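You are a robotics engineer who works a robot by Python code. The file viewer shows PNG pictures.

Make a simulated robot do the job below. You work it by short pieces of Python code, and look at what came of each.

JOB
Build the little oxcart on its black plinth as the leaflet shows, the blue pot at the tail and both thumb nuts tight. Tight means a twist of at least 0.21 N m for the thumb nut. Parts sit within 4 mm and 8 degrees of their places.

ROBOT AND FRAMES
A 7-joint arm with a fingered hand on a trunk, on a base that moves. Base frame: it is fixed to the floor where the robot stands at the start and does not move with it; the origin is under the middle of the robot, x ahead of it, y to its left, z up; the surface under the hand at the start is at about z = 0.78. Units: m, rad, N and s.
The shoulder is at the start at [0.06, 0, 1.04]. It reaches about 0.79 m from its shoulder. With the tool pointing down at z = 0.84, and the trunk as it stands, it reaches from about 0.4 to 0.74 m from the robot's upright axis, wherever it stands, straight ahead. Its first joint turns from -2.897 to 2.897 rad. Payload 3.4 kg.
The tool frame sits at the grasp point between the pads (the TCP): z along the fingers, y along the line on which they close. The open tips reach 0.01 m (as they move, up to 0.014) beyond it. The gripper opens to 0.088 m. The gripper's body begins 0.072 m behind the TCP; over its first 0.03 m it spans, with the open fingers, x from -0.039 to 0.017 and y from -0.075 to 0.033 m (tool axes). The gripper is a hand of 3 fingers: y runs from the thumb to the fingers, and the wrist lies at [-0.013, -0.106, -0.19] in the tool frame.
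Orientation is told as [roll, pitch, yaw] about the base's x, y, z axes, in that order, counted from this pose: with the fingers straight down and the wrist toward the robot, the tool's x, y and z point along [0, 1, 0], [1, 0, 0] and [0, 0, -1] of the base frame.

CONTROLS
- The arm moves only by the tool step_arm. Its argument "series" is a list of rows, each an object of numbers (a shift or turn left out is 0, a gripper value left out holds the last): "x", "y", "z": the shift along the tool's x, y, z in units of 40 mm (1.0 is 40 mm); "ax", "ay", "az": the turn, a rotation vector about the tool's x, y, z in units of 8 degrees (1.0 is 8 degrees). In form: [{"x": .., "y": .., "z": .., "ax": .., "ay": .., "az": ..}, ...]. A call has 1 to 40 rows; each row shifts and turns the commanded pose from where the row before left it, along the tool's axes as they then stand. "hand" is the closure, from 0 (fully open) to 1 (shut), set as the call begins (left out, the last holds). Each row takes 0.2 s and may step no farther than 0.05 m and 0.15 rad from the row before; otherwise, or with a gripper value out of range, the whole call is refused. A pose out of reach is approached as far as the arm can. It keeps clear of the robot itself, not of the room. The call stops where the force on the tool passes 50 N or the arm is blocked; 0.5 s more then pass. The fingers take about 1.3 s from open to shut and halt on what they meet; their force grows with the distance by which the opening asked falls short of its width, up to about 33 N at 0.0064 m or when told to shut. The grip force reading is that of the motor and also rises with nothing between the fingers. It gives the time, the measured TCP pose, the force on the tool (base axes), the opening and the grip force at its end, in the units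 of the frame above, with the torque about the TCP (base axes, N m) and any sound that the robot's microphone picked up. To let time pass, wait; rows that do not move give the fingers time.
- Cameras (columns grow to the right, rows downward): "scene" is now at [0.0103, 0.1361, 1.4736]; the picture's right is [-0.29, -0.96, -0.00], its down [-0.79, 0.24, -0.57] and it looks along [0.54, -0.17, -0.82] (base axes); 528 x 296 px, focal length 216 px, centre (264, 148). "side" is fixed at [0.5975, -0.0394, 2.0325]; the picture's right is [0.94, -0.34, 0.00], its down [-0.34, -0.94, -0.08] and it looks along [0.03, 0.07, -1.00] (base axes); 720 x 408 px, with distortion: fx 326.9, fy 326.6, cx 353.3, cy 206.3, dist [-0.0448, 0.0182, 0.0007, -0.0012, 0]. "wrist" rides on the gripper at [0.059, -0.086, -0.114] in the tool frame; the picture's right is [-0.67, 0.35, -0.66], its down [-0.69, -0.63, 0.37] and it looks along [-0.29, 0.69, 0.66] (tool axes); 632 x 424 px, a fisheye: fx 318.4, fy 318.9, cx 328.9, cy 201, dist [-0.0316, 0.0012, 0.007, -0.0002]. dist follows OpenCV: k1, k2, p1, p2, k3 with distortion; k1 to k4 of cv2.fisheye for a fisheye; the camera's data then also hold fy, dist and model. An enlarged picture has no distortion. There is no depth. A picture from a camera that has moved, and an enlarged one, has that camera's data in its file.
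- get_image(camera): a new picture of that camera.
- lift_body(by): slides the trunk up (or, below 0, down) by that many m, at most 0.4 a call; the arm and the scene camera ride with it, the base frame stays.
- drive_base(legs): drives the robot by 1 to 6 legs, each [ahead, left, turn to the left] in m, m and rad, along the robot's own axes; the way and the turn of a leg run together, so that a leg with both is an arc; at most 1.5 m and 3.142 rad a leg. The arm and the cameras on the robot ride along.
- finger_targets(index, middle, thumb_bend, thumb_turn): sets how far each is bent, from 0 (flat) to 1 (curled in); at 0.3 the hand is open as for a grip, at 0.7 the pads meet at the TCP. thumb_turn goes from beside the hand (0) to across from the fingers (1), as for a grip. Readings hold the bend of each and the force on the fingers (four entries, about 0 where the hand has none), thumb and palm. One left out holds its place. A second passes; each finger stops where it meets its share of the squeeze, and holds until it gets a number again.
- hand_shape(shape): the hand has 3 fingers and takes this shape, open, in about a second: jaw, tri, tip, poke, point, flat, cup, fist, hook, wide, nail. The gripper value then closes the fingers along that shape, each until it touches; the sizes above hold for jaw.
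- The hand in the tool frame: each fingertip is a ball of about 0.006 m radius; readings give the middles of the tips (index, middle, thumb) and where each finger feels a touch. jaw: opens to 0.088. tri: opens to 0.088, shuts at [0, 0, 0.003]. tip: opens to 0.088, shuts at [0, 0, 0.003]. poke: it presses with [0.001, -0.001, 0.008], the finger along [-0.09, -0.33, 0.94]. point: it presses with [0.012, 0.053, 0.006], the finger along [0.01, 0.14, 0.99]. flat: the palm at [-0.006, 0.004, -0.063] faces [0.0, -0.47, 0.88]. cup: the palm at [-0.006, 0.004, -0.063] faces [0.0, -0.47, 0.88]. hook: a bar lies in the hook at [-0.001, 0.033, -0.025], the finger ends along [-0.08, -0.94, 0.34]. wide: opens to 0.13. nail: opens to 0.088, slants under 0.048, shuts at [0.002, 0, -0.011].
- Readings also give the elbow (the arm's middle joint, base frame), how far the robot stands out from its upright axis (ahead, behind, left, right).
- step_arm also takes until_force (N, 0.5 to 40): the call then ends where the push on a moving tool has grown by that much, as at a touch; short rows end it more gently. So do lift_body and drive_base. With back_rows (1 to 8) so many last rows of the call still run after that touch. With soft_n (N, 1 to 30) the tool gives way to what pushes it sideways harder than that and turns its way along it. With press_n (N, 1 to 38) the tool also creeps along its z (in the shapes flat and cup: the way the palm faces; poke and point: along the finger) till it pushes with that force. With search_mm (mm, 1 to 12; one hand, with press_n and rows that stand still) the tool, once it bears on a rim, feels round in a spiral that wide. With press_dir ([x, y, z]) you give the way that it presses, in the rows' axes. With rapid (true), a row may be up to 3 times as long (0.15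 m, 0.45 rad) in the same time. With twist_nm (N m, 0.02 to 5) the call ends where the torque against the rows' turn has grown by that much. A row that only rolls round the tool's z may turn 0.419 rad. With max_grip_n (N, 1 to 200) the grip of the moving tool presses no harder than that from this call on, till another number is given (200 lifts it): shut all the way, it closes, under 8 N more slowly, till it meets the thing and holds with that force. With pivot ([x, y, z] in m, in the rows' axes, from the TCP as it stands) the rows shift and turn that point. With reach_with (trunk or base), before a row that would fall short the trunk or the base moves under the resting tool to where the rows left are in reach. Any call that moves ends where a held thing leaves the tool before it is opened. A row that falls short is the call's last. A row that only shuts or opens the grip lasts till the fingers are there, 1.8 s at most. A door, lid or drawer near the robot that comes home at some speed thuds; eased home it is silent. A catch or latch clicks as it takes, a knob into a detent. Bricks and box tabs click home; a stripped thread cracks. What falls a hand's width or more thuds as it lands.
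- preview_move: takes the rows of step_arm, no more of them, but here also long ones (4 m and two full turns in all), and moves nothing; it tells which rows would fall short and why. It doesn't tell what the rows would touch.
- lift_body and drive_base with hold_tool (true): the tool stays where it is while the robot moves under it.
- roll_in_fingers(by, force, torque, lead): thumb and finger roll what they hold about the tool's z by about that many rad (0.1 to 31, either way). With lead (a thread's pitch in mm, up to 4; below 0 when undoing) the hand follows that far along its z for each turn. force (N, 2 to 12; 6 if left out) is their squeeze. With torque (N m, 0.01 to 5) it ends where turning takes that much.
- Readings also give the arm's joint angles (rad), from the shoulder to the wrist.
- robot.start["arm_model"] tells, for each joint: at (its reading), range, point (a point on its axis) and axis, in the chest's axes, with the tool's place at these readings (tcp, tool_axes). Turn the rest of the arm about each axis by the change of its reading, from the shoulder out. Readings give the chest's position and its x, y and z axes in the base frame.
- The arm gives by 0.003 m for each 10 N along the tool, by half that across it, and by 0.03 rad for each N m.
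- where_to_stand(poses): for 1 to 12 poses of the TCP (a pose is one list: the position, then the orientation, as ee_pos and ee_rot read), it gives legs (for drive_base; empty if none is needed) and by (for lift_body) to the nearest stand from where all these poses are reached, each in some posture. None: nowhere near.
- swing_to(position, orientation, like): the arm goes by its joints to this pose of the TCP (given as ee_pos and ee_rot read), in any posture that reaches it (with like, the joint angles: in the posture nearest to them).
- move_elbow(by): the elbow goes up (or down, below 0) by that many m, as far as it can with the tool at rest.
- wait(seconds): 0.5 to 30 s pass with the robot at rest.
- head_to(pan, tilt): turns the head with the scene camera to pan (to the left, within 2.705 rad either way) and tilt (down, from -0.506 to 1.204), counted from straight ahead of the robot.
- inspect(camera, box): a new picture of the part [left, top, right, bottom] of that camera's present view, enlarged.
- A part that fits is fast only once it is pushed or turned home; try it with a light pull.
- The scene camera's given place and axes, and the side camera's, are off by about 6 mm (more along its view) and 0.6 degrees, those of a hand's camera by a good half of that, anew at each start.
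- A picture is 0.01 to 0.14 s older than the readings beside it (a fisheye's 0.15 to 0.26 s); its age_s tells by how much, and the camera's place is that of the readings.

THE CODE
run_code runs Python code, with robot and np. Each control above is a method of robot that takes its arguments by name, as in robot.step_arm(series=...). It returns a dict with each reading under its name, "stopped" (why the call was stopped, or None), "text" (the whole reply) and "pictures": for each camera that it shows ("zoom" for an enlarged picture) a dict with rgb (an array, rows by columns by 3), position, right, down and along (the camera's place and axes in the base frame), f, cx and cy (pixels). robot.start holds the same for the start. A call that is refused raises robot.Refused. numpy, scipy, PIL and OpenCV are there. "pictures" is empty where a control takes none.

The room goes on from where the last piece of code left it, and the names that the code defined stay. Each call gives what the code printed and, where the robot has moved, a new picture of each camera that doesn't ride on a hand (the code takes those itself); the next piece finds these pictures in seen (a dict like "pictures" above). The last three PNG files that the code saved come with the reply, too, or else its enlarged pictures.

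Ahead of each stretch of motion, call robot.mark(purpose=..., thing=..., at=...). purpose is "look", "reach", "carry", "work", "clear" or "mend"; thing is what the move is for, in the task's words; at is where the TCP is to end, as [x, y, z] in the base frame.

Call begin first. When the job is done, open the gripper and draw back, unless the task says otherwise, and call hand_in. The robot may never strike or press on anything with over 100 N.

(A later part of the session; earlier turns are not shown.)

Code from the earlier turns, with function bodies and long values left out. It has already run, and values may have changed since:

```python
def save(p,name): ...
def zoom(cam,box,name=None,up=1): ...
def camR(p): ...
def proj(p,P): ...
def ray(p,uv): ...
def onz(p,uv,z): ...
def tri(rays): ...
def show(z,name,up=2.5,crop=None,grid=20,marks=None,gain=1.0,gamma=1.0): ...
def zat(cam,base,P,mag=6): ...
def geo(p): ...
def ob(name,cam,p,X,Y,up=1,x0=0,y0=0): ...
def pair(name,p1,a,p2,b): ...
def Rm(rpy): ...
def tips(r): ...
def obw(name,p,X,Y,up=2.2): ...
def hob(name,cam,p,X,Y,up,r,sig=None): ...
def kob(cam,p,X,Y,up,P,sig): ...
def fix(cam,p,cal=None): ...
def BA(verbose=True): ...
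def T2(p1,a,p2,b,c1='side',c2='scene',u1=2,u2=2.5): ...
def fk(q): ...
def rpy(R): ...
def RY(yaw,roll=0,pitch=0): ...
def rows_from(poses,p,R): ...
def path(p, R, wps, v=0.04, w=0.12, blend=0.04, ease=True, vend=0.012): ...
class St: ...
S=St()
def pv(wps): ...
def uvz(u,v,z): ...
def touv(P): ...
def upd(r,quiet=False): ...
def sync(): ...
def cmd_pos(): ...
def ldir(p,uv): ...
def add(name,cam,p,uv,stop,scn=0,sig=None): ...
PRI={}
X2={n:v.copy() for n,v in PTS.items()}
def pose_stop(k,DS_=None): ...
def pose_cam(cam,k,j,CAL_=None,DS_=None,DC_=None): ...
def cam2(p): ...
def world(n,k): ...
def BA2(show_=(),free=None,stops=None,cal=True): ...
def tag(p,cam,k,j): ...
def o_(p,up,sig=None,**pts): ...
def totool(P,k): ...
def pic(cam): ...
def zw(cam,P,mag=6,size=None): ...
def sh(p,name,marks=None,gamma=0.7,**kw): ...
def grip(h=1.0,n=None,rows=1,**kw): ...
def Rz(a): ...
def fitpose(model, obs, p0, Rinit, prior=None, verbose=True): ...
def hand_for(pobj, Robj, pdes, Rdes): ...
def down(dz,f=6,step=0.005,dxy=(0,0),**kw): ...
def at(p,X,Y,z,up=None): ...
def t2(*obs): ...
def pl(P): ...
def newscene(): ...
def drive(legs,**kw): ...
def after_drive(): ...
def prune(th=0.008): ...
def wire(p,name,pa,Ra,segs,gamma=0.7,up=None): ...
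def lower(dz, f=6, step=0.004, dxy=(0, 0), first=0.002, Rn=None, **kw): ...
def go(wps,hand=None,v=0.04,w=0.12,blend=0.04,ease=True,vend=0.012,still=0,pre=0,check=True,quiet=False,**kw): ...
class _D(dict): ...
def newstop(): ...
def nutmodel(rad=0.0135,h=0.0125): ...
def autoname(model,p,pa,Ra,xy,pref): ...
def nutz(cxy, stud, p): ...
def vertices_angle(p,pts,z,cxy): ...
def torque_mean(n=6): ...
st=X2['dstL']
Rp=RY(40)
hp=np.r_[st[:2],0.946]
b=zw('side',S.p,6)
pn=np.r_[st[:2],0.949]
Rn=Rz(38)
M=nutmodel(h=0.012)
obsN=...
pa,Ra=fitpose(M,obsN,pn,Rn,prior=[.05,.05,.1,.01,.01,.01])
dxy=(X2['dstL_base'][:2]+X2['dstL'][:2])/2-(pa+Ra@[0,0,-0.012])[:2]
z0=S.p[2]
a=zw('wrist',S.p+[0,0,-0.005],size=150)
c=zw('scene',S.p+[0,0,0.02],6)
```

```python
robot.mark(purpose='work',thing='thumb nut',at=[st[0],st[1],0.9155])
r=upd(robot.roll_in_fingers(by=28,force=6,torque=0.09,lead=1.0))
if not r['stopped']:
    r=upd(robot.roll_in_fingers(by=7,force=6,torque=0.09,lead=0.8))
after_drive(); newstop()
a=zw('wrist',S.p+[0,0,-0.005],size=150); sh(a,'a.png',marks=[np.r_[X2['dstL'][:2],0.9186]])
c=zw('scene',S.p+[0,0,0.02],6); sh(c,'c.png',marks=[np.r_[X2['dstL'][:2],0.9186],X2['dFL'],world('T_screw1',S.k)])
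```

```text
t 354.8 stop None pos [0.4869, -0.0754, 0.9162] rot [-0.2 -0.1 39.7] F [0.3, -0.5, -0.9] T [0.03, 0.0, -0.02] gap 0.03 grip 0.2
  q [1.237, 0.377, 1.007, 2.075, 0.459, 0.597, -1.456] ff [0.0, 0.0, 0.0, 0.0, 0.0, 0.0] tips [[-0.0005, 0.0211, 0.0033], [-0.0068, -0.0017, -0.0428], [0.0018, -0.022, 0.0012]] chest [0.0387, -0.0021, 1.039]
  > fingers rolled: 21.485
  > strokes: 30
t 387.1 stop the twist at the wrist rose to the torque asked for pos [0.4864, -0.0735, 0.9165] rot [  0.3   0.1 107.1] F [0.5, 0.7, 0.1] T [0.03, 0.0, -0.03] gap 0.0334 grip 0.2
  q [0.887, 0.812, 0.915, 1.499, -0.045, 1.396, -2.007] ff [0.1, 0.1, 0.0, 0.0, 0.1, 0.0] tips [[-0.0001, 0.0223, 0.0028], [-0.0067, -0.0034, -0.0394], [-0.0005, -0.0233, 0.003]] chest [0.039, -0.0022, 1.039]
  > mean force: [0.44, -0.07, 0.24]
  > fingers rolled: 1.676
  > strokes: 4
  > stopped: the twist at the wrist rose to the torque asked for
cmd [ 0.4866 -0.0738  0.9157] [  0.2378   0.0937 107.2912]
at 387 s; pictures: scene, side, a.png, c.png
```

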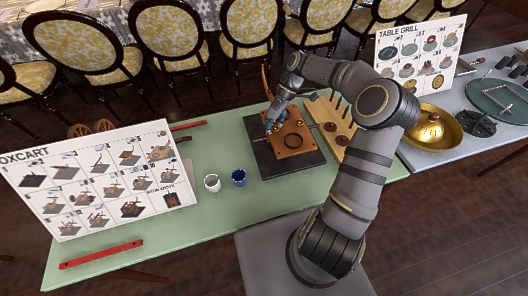

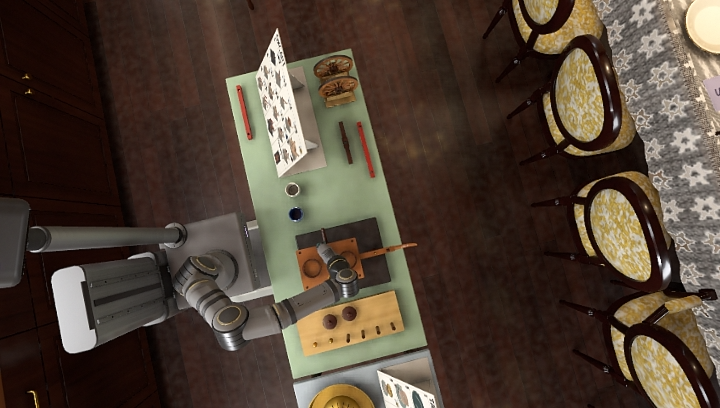

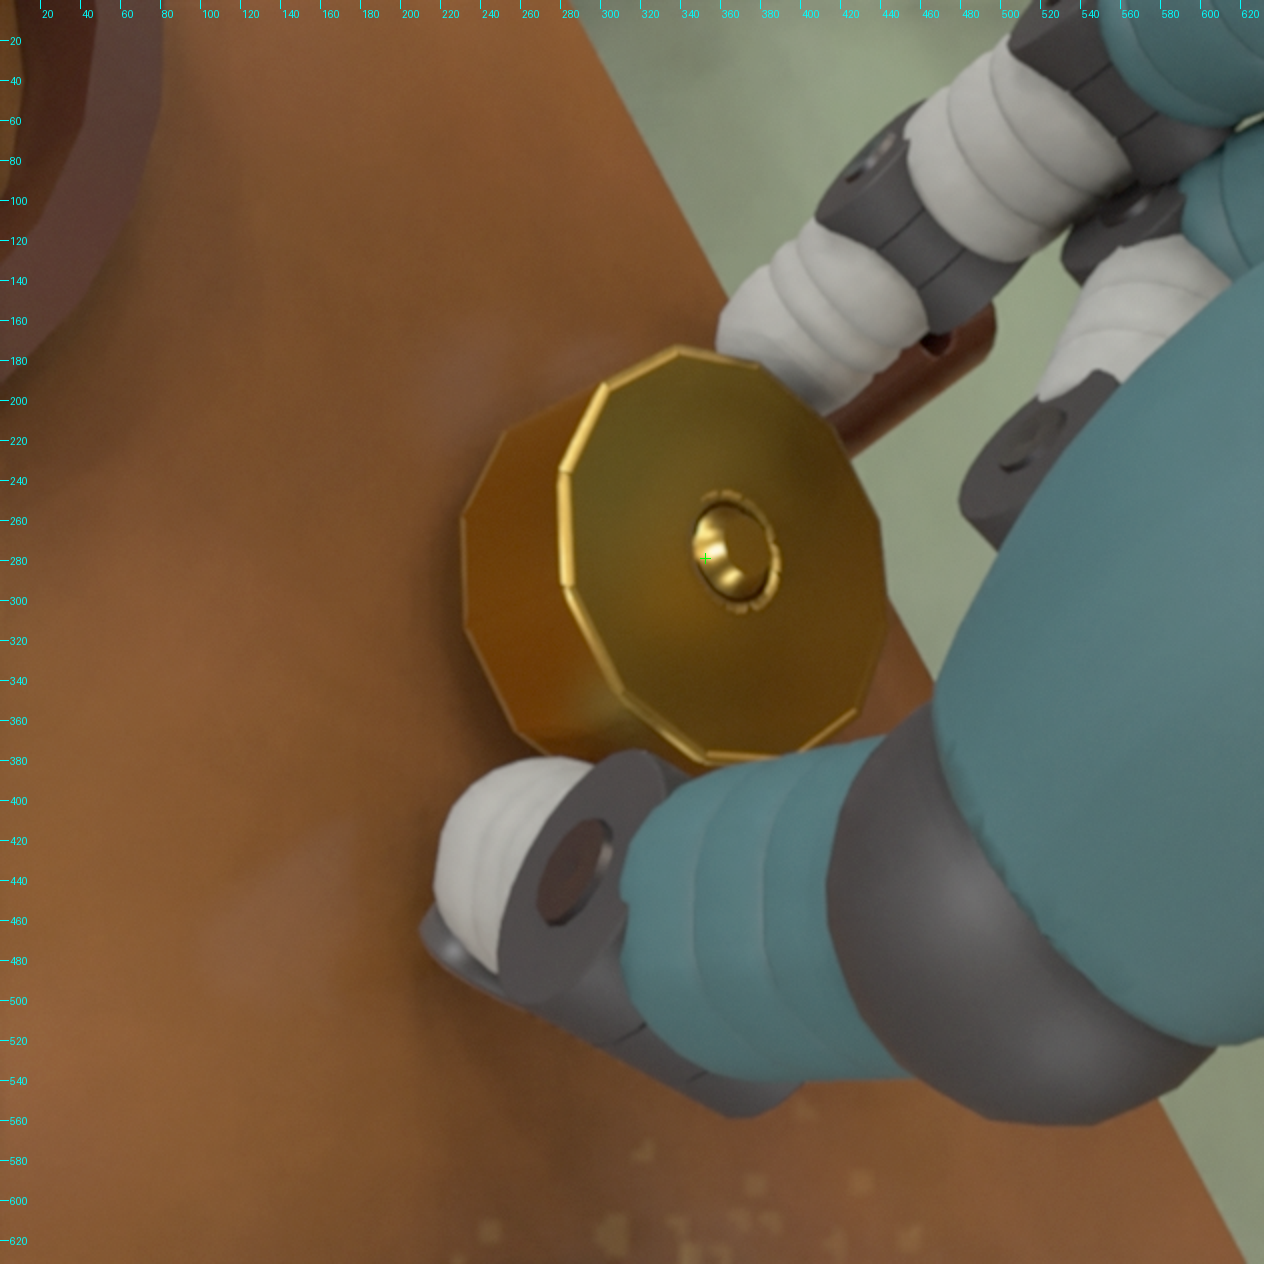

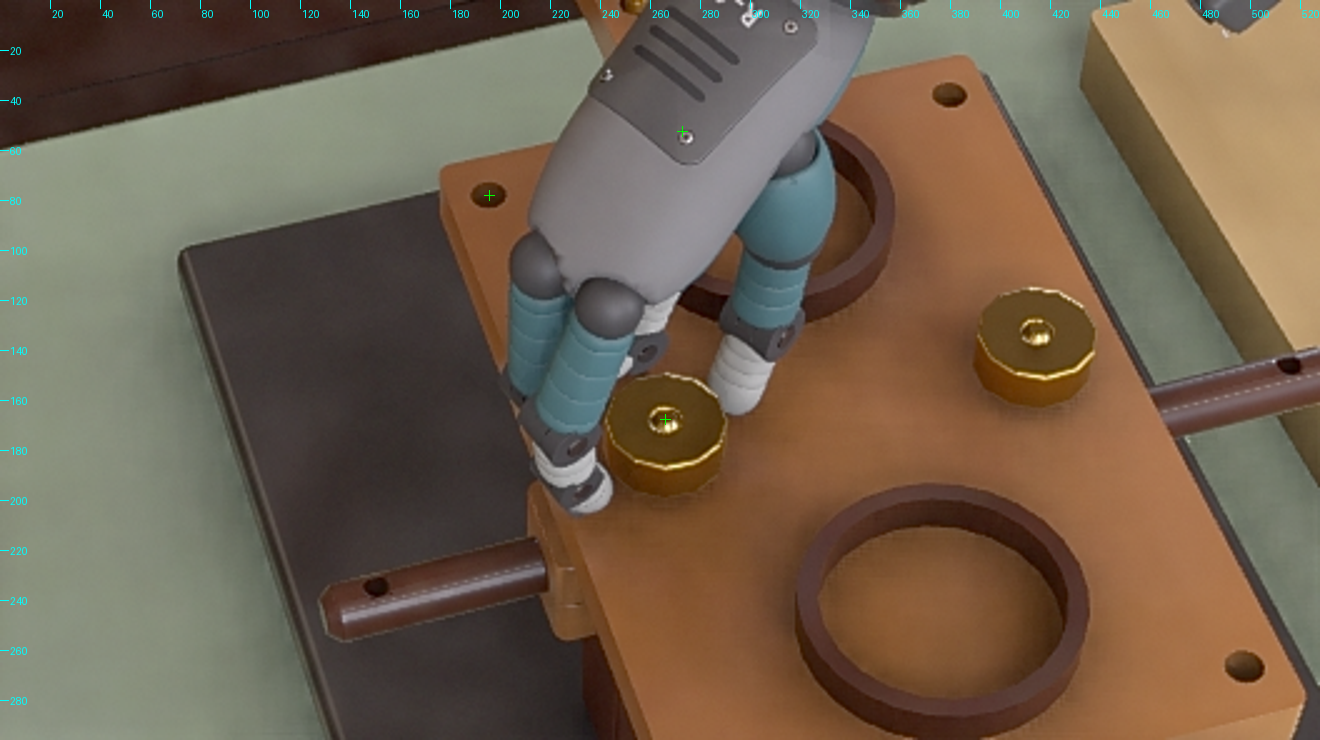

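```python
import inspect as _i
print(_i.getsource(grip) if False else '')
print(S.p, np.degrees(rpy(S.R)) if False else rpy(S.R))
robot.mark(purpose='work',thing='left thumb nut',at=[float(x) for x in S.p])
grip(1.0,22,rows=3)
print(S.r['text'])
```

```text
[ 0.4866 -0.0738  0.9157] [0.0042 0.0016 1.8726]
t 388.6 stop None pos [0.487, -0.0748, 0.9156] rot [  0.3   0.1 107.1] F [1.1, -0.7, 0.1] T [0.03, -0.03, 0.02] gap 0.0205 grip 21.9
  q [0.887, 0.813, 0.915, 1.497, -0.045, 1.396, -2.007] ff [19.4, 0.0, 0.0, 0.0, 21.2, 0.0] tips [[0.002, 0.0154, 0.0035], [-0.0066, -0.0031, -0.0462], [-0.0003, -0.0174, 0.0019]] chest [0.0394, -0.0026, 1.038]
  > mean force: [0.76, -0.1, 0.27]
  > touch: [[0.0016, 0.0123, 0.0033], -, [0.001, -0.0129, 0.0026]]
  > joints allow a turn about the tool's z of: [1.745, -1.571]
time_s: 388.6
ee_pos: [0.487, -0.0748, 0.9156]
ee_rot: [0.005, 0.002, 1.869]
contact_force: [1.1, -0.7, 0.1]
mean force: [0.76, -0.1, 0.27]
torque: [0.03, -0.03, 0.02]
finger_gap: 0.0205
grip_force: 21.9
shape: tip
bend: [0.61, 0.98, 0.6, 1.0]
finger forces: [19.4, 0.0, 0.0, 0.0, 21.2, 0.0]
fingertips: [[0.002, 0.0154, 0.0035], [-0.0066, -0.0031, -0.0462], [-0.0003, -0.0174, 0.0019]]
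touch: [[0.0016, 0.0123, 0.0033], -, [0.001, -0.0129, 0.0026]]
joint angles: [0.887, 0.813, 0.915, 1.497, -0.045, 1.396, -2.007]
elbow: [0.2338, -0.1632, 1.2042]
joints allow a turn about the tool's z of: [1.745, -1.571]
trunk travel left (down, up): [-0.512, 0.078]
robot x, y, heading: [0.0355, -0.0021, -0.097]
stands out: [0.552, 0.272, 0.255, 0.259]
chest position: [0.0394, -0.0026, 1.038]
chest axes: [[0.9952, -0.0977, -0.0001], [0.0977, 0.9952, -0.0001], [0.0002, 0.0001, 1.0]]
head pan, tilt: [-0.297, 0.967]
at 389 s; pictures: scene, side
```

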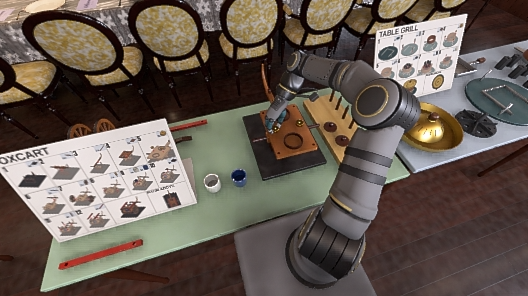

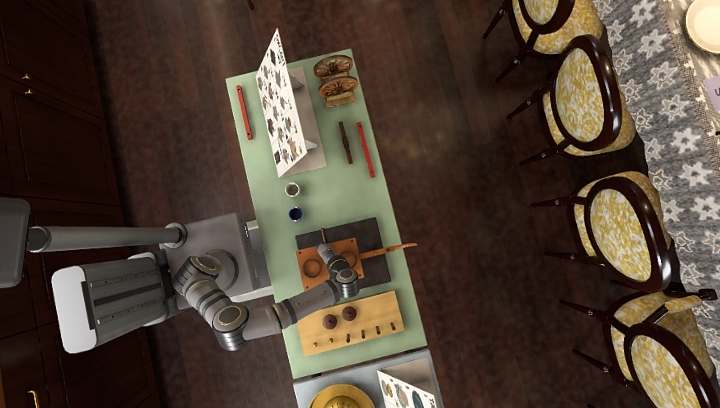

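```python
upd(robot.step_arm(series=[dict(az=0.6/8)]*40,twist_nm=0.27))
after_drive()
r=robot.wait(seconds=0.5)
print(r['torque'],r['contact_force'],r['finger_gap'],r['touch'], rpy(S.R))
```

```text
t 393.3 stop stopped in row 14: the torque grew by the amount asked; the commanded pose is now the measured one pos [0.4867, -0.0748, 0.9157] rot [  0.2   0.  100.4] F [-0.4, 0.3, 0.6] T [-0.01, -0.03, 0.27] gap 0.0192 grip 22.1
  q [0.925, 0.78, 0.913, 1.548, 0.003, 1.325, -1.948] ff [23.3, 0.0, 0.0, 0.1, 24.0, 0.0] tips [[-0.0001, 0.0162, 0.0026], [-0.0071, -0.0023, -0.0488], [-0.0003, -0.0174, 0.0019]] chest [0.0393, -0.0025, 1.0379]
  > touch: [[0.0, 0.0127, 0.0032], -, [0.0006, -0.0131, 0.0017]]
  > joints allow a turn about the tool's z of: [1.745, -1.745]
  > stopped in row 14: the torque grew by the amount asked; the commanded pose is now the measured one
cmd [ 0.4867 -0.0743  0.9153] [  0.3108  -0.0865 100.0281]
[0.01, 0.03, 0.32] [0.8, 0.5, -0.1] 0.0192 [[0.0006, 0.0137, 0.0037], None, [0.0012, -0.0142, 0.0018]] [ 0.0054 -0.0015  1.7458]
at 394 s; pictures: scene, side
```

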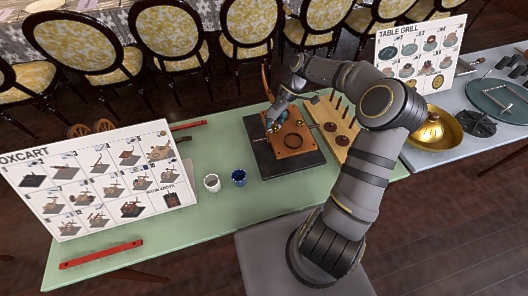

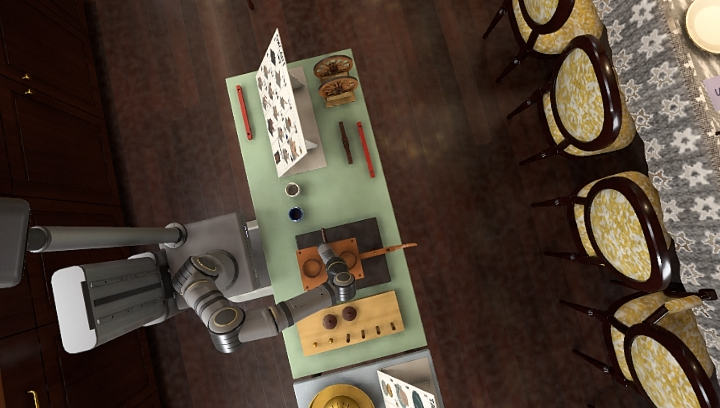

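```python
T=[robot.wait(seconds=0.5)['torque'] for _ in range(4)]
print(np.round(np.mean(T,0),3),T)
newstop()
a=zw('wrist',S.p,size=110); sh(a,'a.png')
b=zw('scene',S.p,mag=6); sh(b,'b.png')
```

```text
[-0.008 -0.005  0.3  ] [[-0.01, 0.0, 0.27], [-0.01, 0.0, 0.33], [-0.02, 0.04, 0.31], [0.01, -0.06, 0.29]]
at 396 s; pictures: scene, side, a.png, b.png
```

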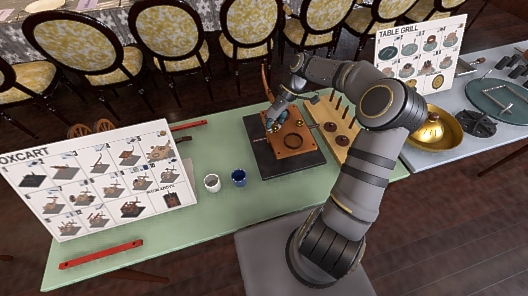

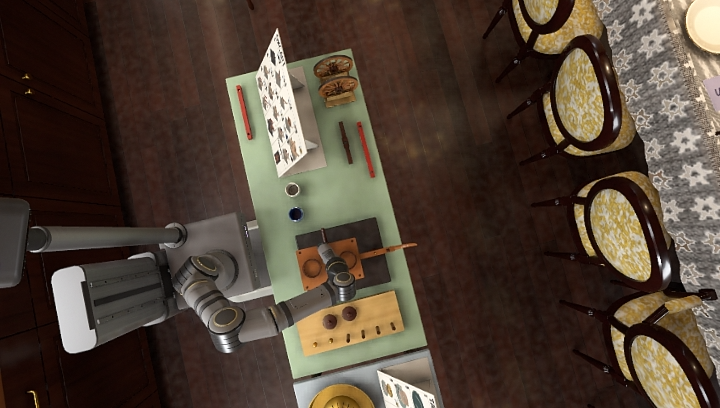

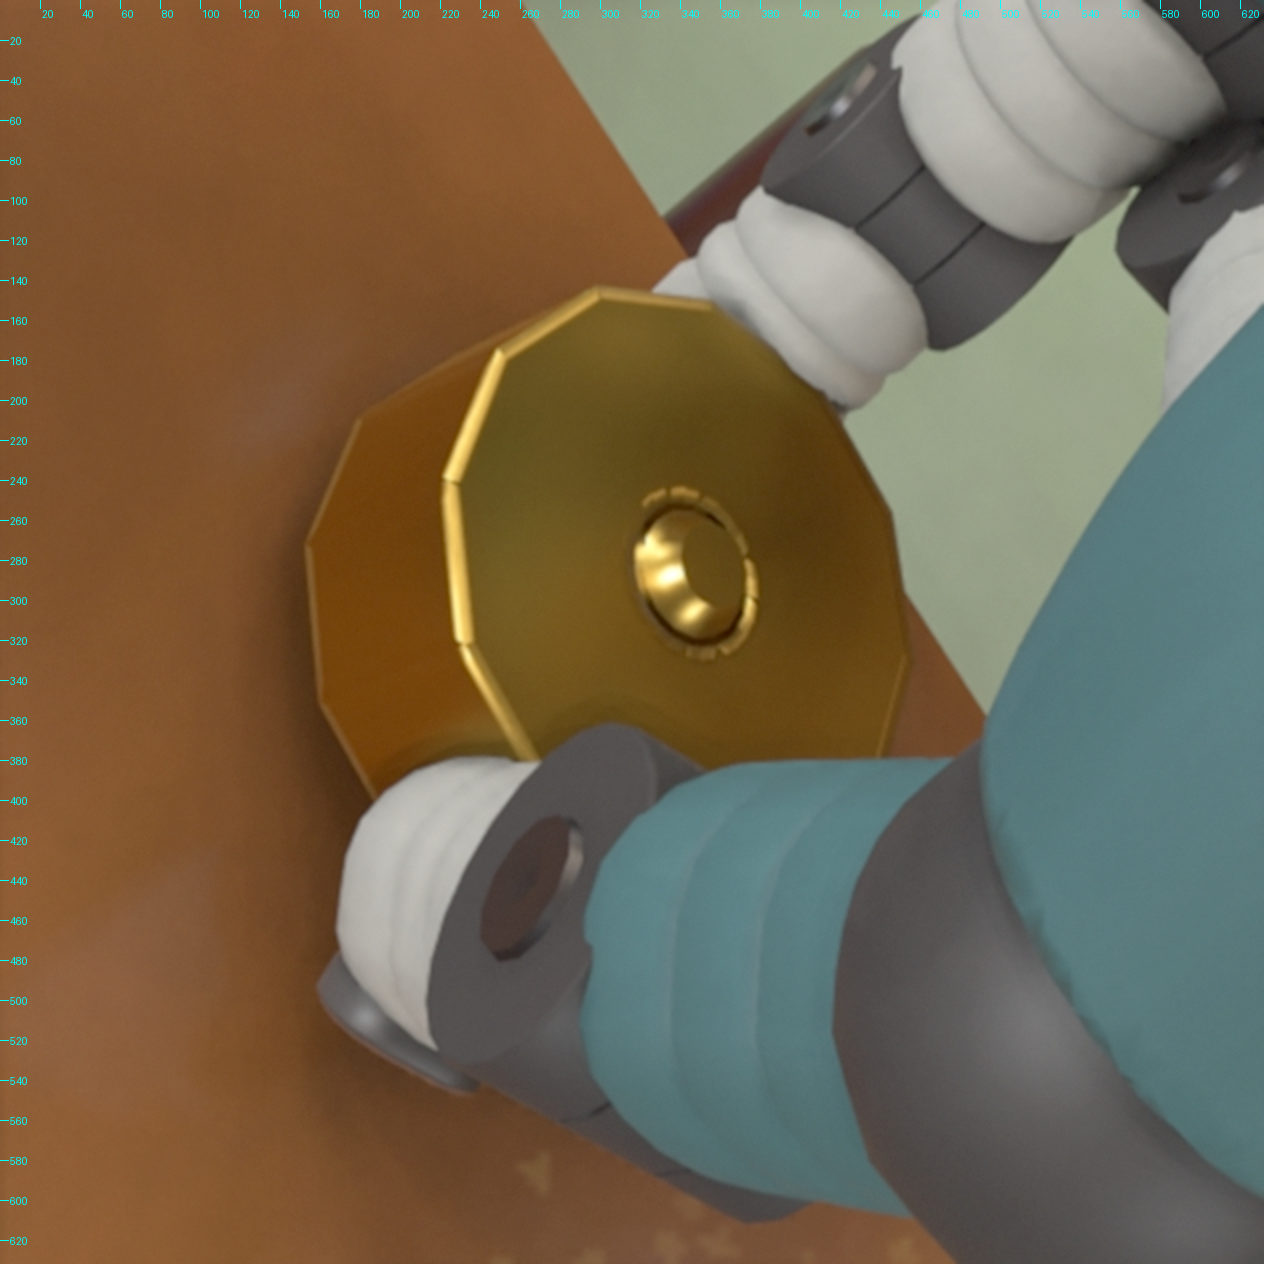

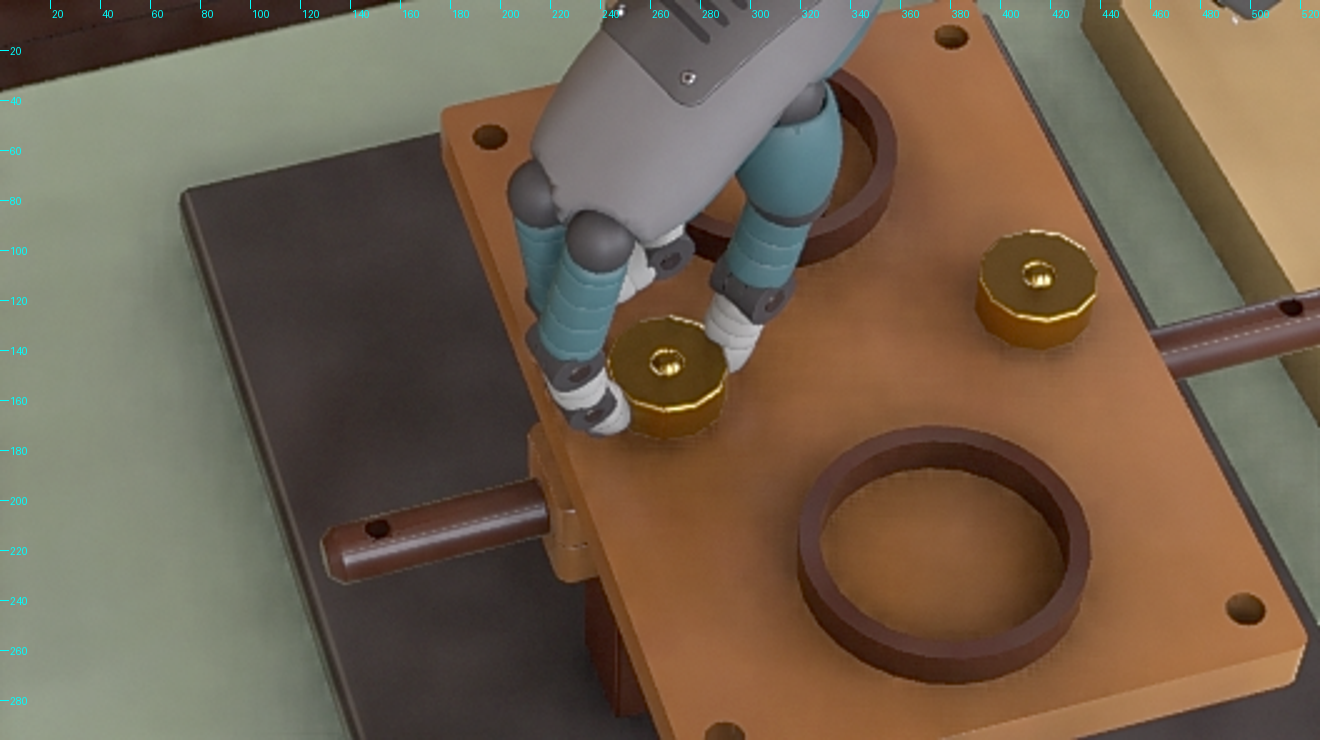

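```python
a=zw('side',X2['yoke_h'],mag=6); sh(a,'a.png',marks=[X2['yoke_h']])
b=zw('scene',[0.48,0.40,0.93],mag=3); sh(b,'b.png')
print(np.round(RY(-5.6,25),3)); print({k:np.round(v,4) for k,v in X2.items()})
```

```text
[[ 0.088  0.995  0.041]
 [ 0.902 -0.098  0.421]
 [ 0.423  0.    -0.906]]
{'studL_top': array([ 0.4903, -0.075 ,  0.9198]), 'studR_top': array([ 0.4816, -0.1644,  0.9194]), 'post_top': array([ 0.6449, -0.1353,  0.8956]), 'post_sh': array([ 0.6448, -0.1355,  0.8756]), 'pl_FL': array([ 0.6958, -0.0164,  0.7955]), 'pl_FR': array([ 0.6714, -0.2614,  0.7963]), 'blk_NL': array([ 0.4784, -0.0595,  0.8605]), 'blk_NR': array([ 0.4672, -0.1776,  0.861 ]), 'blk_FR': array([ 0.4935, -0.1805,  0.8604]), 'ax_hL': array([0.301 , 0.2466, 0.8082]), 'ax_hR': array([0.2917, 0.1572, 0.8083]), 'ax_pin': array([0.2969, 0.2018, 0.8058]), 'ax_lL': array([0.3082, 0.3163, 0.8009]), 'ax_lR': array([0.2845, 0.0878, 0.8013]), 'pole_hF': array([0.3373, 0.079 , 0.794 ]), 'pole_peg': array([0.3397, 0.1239, 0.8099]), 'pole_tip': array([0.3447, 0.2117, 0.8684]), 'leaf_NR': array([0.3931, 0.2488, 0.7856]), 'bed_NL': array([0.5041, 0.1826, 0.7943]), 'bed_NR': array([0.4908, 0.0634, 0.7943]), 'bed_FL': array([0.6869, 0.1619, 0.7943]), 'bed_FR': array([0.6734, 0.0428, 0.7943]), 'bed_hL': array([0.5938, 0.1572, 0.7943]), 'bed_hR': array([0.5838, 0.0681, 0.7943]), 'leafbase_FR': array([0.5837, 0.229 , 0.7829]), 'nutF': array([ 0.5701, -0.3624,  0.8229]), 'lidF': array([ 0.4792, -0.3186,  0.8383]), 'lidN': array([ 0.402 , -0.3229,  0.8381]), 'pinF': array([ 0.384 , -0.3883,  0.8278]), 'stk1': array([ 0.4486, -0.3941,  0.8805]), 'stk2': array([ 0.5032, -0.3993,  0.8805]), 'stk3': array([ 0.5579, -0.4042,  0.8806]), 'stk4': array([ 0.6125, -0.4094,  0.8807]), 'nutN': array([ 0.3297, -0.3311,  0.823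 ]), 'pinN': array([ 0.3244, -0.3829,  0.8278]), 'pole_hR': array([ 0.3282, -0.0805,  0.7937]), 'pl_NR': array([ 0.3613, -0.2317,  0.7965]), 'rail2_hR': array([0.7368, 0.1471, 0.7941]), 'rail2_hL': array([0.7549, 0.3303, 0.7941]), 'yoke_h': array([0.6821, 0.2914, 0.7927]), 'wheel1_hub': array([0.7206, 0.4656, 0.8621]), 'rail1_hL': array([0.3579, 0.6331, 0.7941]), 'rail1_hR': array([0.3393, 0.4501, 0.7943]), 'leaf_TR': array([0.5427, 0.2337, 1.0451]), 'leaf_NL': array([0.4356, 0.6664, 0.7857]), 'white': array([0.433 , 0.1811, 0.824 ]), 'blue': array([0.4153, 0.0902, 0.8241]), 'ringN': array([0.5274, 0.1193, 0.8033]), 'ringF': array([0.6504, 0.1056, 0.8034]), 'T_screw1': array([ 0.0042, -0.0001, -0.0963]), 'T_screw2': array([ 0.0038, -0.0282, -0.1083]), 'T_open0': array([0.0046, 0.0495, 0.0015]), 'T_open1': array([-0.0095,  0.0495,  0.0023]), 'T_open2': array([-0.0006, -0.05  ,  0.001 ]), 'notch': array([ 0.4866, -0.1205,  0.8888]), 'holeL': array([ 0.4976, -0.0062,  0.8827]), 'holeR': array([ 0.4752, -0.2347,  0.883 ]), 'cNL': array([ 0.4012, -0.0492,  0.9046]), 'cNR': array([ 0.388 , -0.1684,  0.9046]), 'cFL': array([ 0.5839, -0.0694,  0.9046]), 'cFR': array([ 0.5708, -0.1884,  0.9045]), 'cpeg': array([ 0.6889, -0.138 ,  0.9097]), 'cringN': array([ 0.4245, -0.112 ,  0.913 ]), 'cringF': array([ 0.5476, -0.1257,  0.9129]), 'studR_base': array([ 0.4815, -0.1643,  0.9033]), 'T_nut1': array([-0.0009,  0.0019, -0.0028]), 'studL_base': array([ 0.4901, -0.075 ,  0.9034]), 'dNL': array([ 0.397 , -0.0484,  0.9032]), 'dNR': array([ 0.3821, -0.1674,  0.9033]), 'dFL': array([ 0.5796, -0.0715,  0.9033]), 'dFR': array([ 0.5647, -0.1904,  0.9035]), 'dhL': array([ 0.4941, -0.0067,  0.8822]), 'dpeg': array([ 0.6849, -0.1427,  0.9069]), 'dstL': array([ 0.4861, -0.0755,  0.9186]), 'T_screw3':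 array([-0.0208, -0.0005, -0.0949]), 'dhR': array([ 0.4678, -0.2351,  0.8823]), 'dstL_base': array([ 0.486 , -0.0752,  0.9034])}
at 396 s; pictures: a.png, b.png
```

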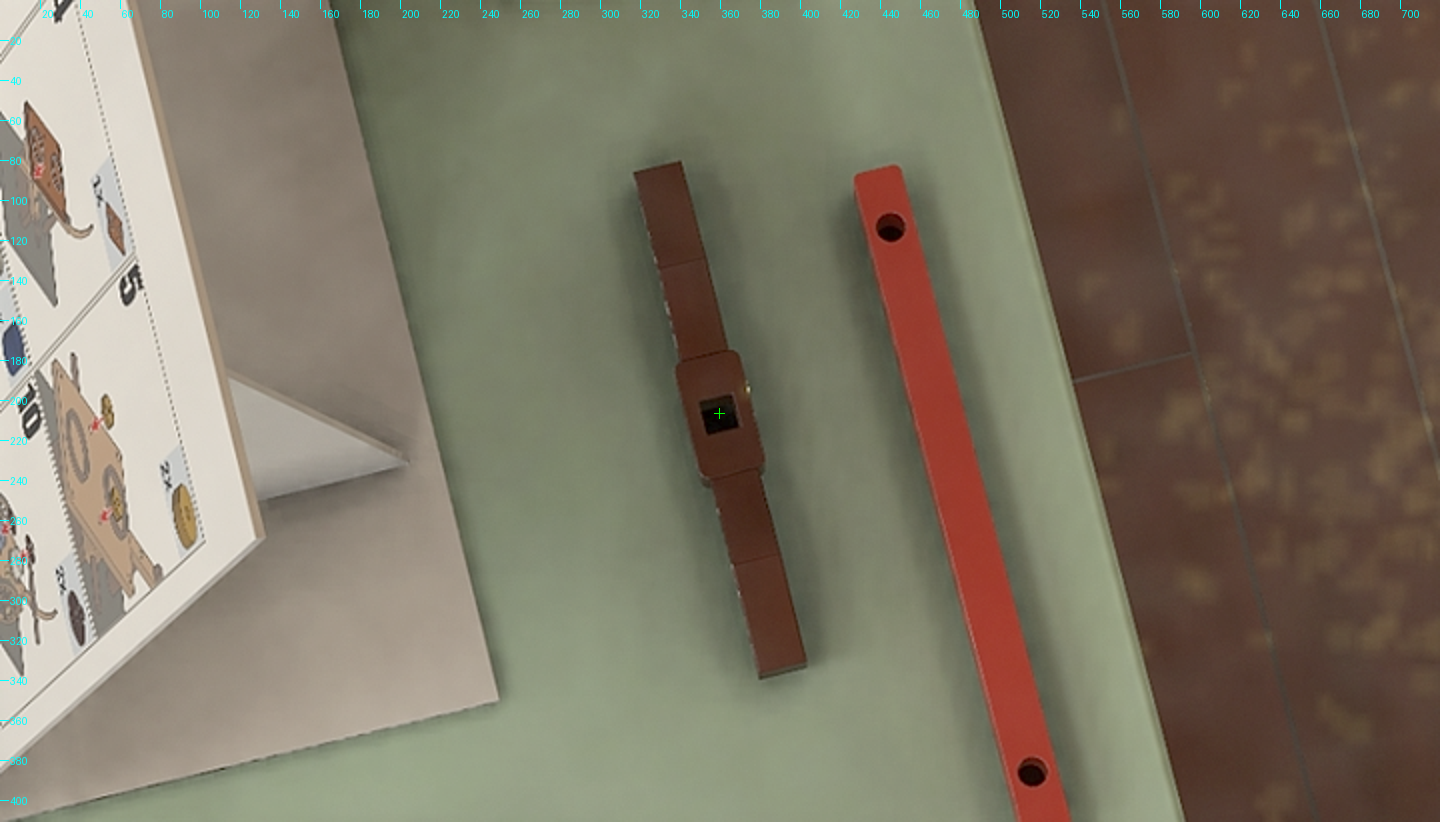

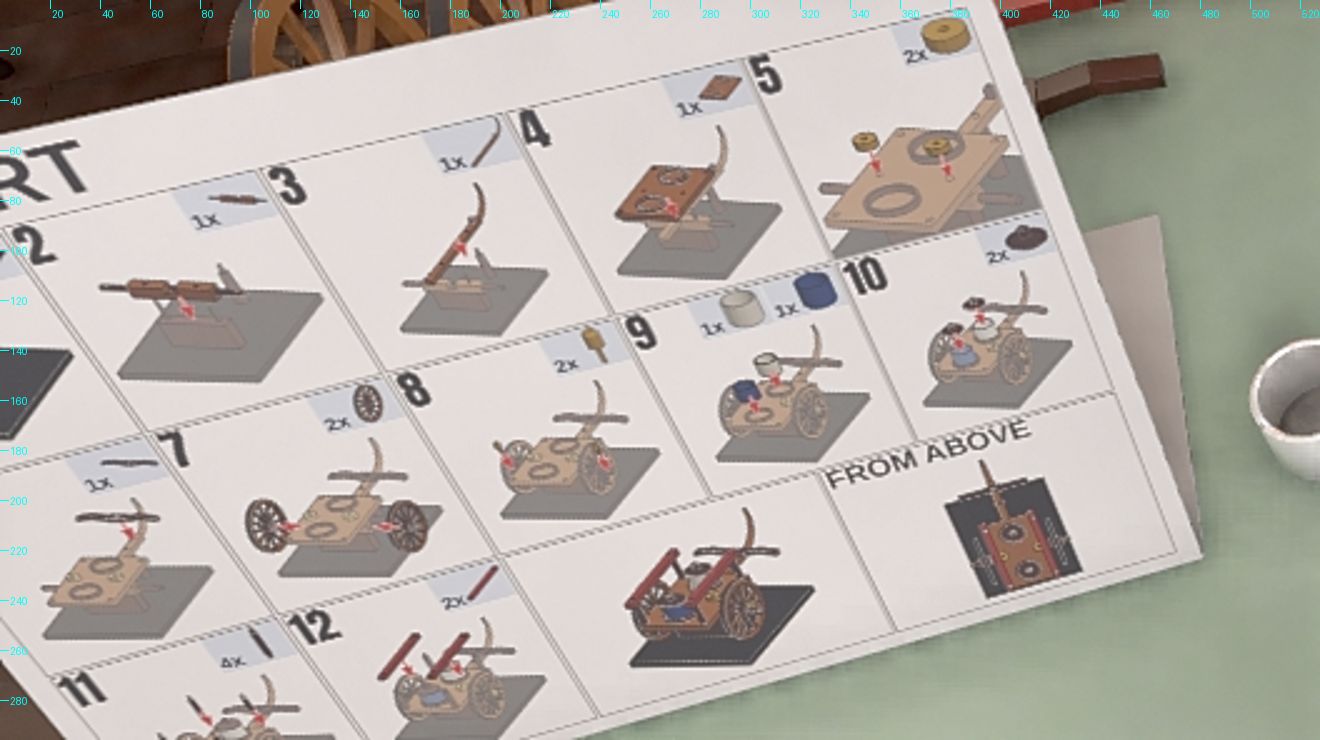

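```python
e1=at(a,329,83,0.795); e2=at(a,391,335,0.795); c=at(a,359.5,207,0.7925)
print(e1,e2,c,'yaw',np.degrees(np.arctan2(-(e1-e2)[0],(e1-e2)[1])))
yyaw=np.degrees(np.arctan2(-(e1-e2)[0],(e1-e2)[1]))
Ry=RY(yyaw,32)
pg=np.array([0.6821,0.2914,0.7905])-0.003*Ry[:,2]*np.array([1,1,0])
hov=pg-0.045*Ry[:,2]
print(pg,hov)
robot.mark(purpose='clear',thing='left thumb nut',at=[0.4867,-0.074,0.96])
go([(S.p+[0,0,0.045],None)],hand=0.52,pre=3)
wps=[(np.array([0.58,0.05,0.975]),RY(45,16)),(hov-0.06*Ry[:,2],Ry),(hov,Ry)]
print(pv(wps))
```

```text
[0.5995 0.4362 0.795 ] [0.5909 0.3508 0.795 ] [0.5952 0.395  0.7925] yaw -5.745032145435454
[0.6819 0.2898 0.7905] [0.6796 0.2661 0.8287]
t 398.6 stop None pos [0.4869, -0.0755, 0.9609] rot [ 0.3 -0.1 99.9] F [0.7, 0.0, 0.8] T [0.01, 0.01, 0.02] gap 0.0425 grip 0.0
  q [0.944, 0.707, 0.949, 1.499, 0.049, 1.422, -1.911] ff [0.0, 0.0, 0.0, 0.1, 0.0, 0.0] tips [[0.0001, 0.0265, 0.0032], [-0.0079, -0.0037, -0.0404], [-0.0007, -0.0281, 0.0034]] chest [0.039, -0.0025, 1.038]
  > joints allow a turn about the tool's z of: [5.236, -1.571]
every row is in reach
fingertips at the last pose, as now bent (base frame): [[0.707, 0.265, 0.826], [0.674, 0.238, 0.858], [0.652, 0.27, 0.826]]
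{'stopped': None, 'text': 'every row is in reach\nfingertips at the last pose, as now bent (base frame): [[0.707, 0.265, 0.826], [0.674, 0.238, 0.858], [0.652, 0.27, 0.826]]', 'every row is in reach': '', 'fingertips at the last pose, as now bent (base frame)': [[0.707, 0.265, 0.826], [0.674, 0.238, 0.858], [0.652, 0.27, 0.826]], 'pictures': {}}
at 399 s; pictures: scene, side
```

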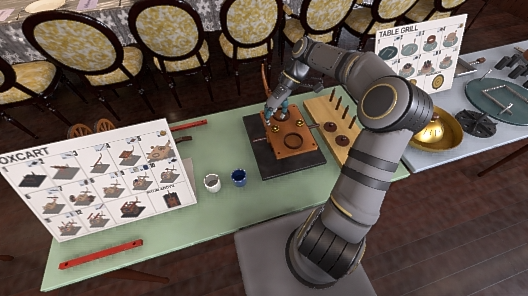

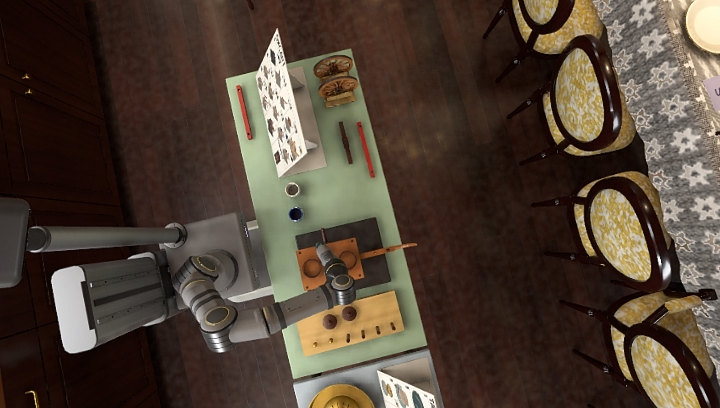

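```python
print(at(a,658,167,0.795),at(a,783,671,0.795),at(a,719,414,0.7925))
robot.mark(purpose='reach',thing='yoke',at=[float(x) for x in pg])
go(wps)
newstop()
a=zw('wrist',X2['yoke_h'],size=200); sh(a,'a.png',marks=[X2['yoke_h']])
b=zw('side',X2['yoke_h']+[-0.05,-0.02,0.05],mag=4); sh(b,'b.png',marks=[X2['yoke_h']])
print(S.r['elbow'])
```

```text
[0.6905 0.3739 0.795 ] [0.6729 0.2047 0.795 ] [0.6819 0.2913 0.7925]
t 403.1 stop None pos [0.6803, 0.2658, 0.8293] rot [31.8 -0.1 -5.8] F [-1.1, 0.9, 0.2] T [0.03, -0.01, 0.01] gap 0.0422 grip 0.1
  q [-0.358, 0.986, 0.154, 1.281, 0.452, 0.077, 0.147] ff [0.1, 0.0, 0.1, 0.1, 0.0, 0.0] tips [[0.0001, 0.0265, 0.0032], [-0.0079, -0.0037, -0.0404], [-0.0007, -0.0281, 0.0034]] chest [0.0404, -0.0034, 1.0392]
  > joints allow a turn about the tool's z of: [1.047, -1.396]
[0.3243, 0.0576, 1.1543]
at 403 s; pictures: scene, side, a.png, b.png
```

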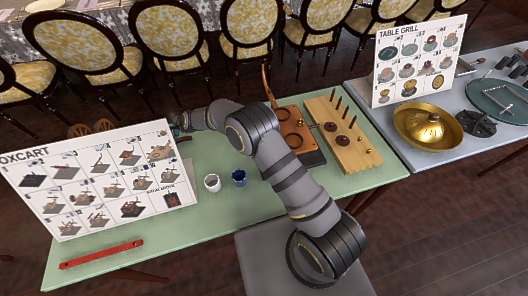

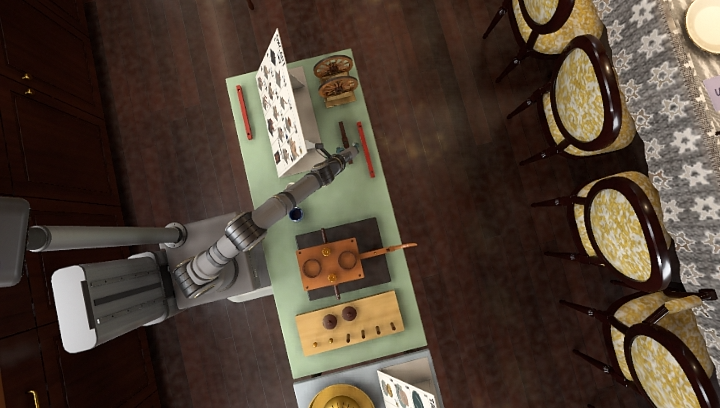

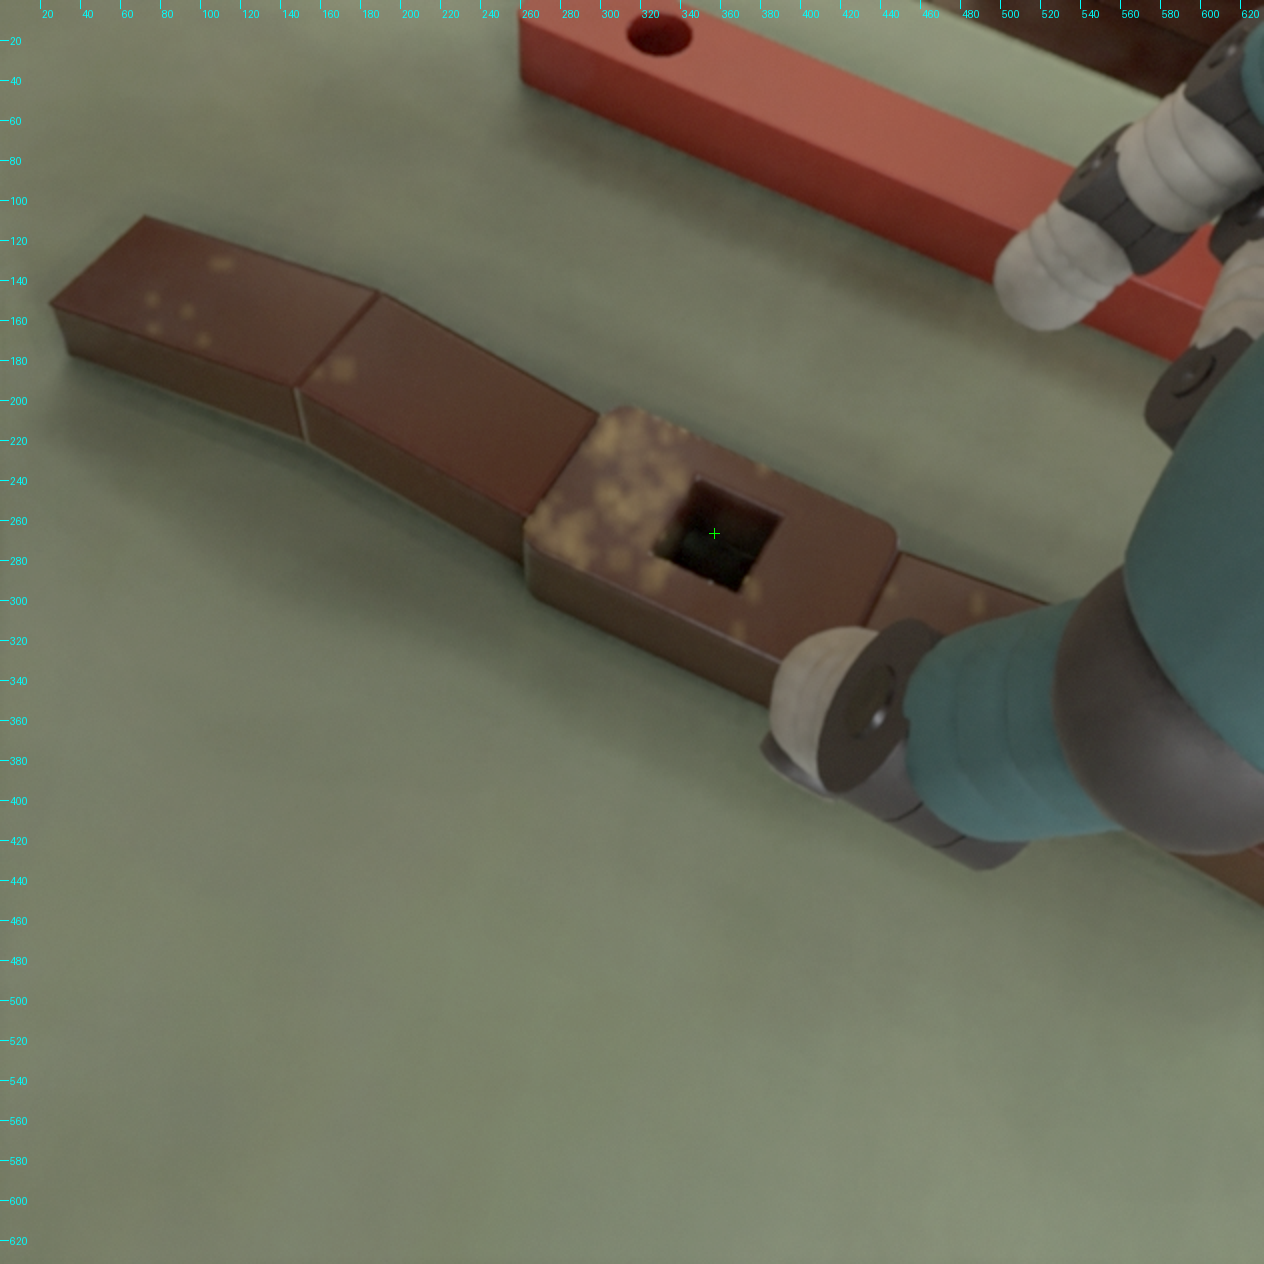

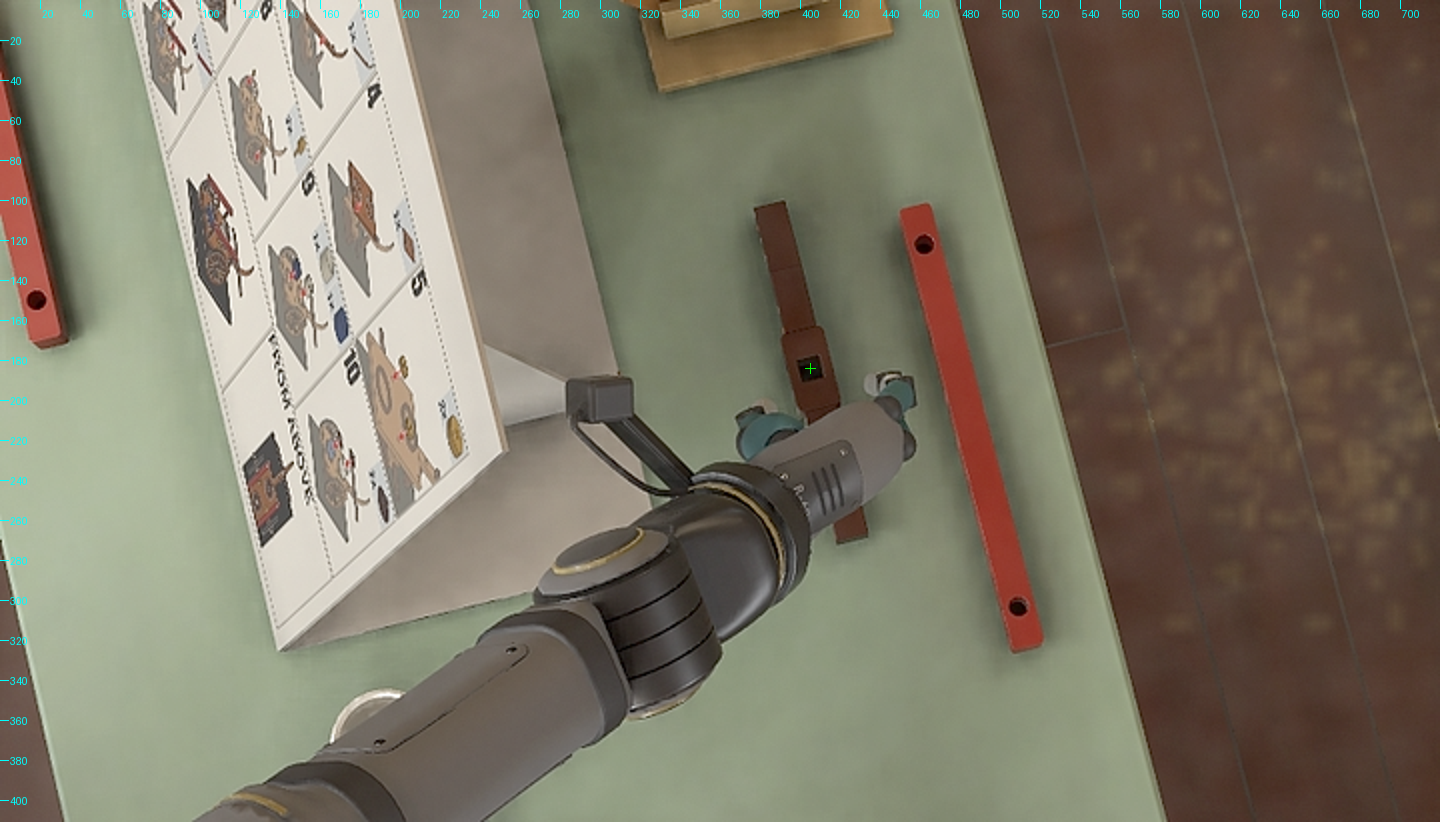

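```python
wy=a; sy=b
for nm,(X,Y) in dict(h1=(697,477),h2=(784,516),h3=(740,593),h4=(651,552)).items(): print(nm,at(wy,X,Y,0.7925))
print('end near',t2((wy,50,303),(sy,754,209)),'end far',t2((wy,146,215),(sy,785,201)))
print('joint near',t2((wy,297,388),(sy,767,271)),'far',t2((wy,379,291),(sy,799,264)))
c1=zw('side',[0.52,-0.125,0.9],mag=4.5); sh(c1,'a.png',marks=[X2[k] for k in ['dNL','dNR','dFL','dFR','dhL','dhR','dpeg']])
c2=zw('side',[0.68,-0.14,0.9],mag=6); sh(c2,'b.png')
c3=zw('scene',[0.68,-0.14,0.9],mag=6); sh(c3,'c.png')
```

```text
h1 [0.6884 0.2962 0.7925]
h2 [0.6873 0.2848 0.7925]
h3 [0.6763 0.2859 0.7925]
h4 [0.6774 0.2972 0.7925]
end near (array([0.6829, 0.3759, 0.7907]), [np.float64(9.703191948254406e-05), np.float64(9.703191948246133e-05)]) end far (array([0.6986, 0.3744, 0.7908]), [np.float64(2.9306182037226845e-05), np.float64(2.9306182037291396e-05)])
joint near (array([0.6782, 0.3411, 0.7995]), [np.float64(0.0007058226987057336), np.float64(0.0007058226987057381)]) far (array([0.6938, 0.3397, 0.7994]), [np.float64(0.00024803368142556055), np.float64(0.000248033681425726)])
at 403 s; pictures: a.png, b.png, c.png
```

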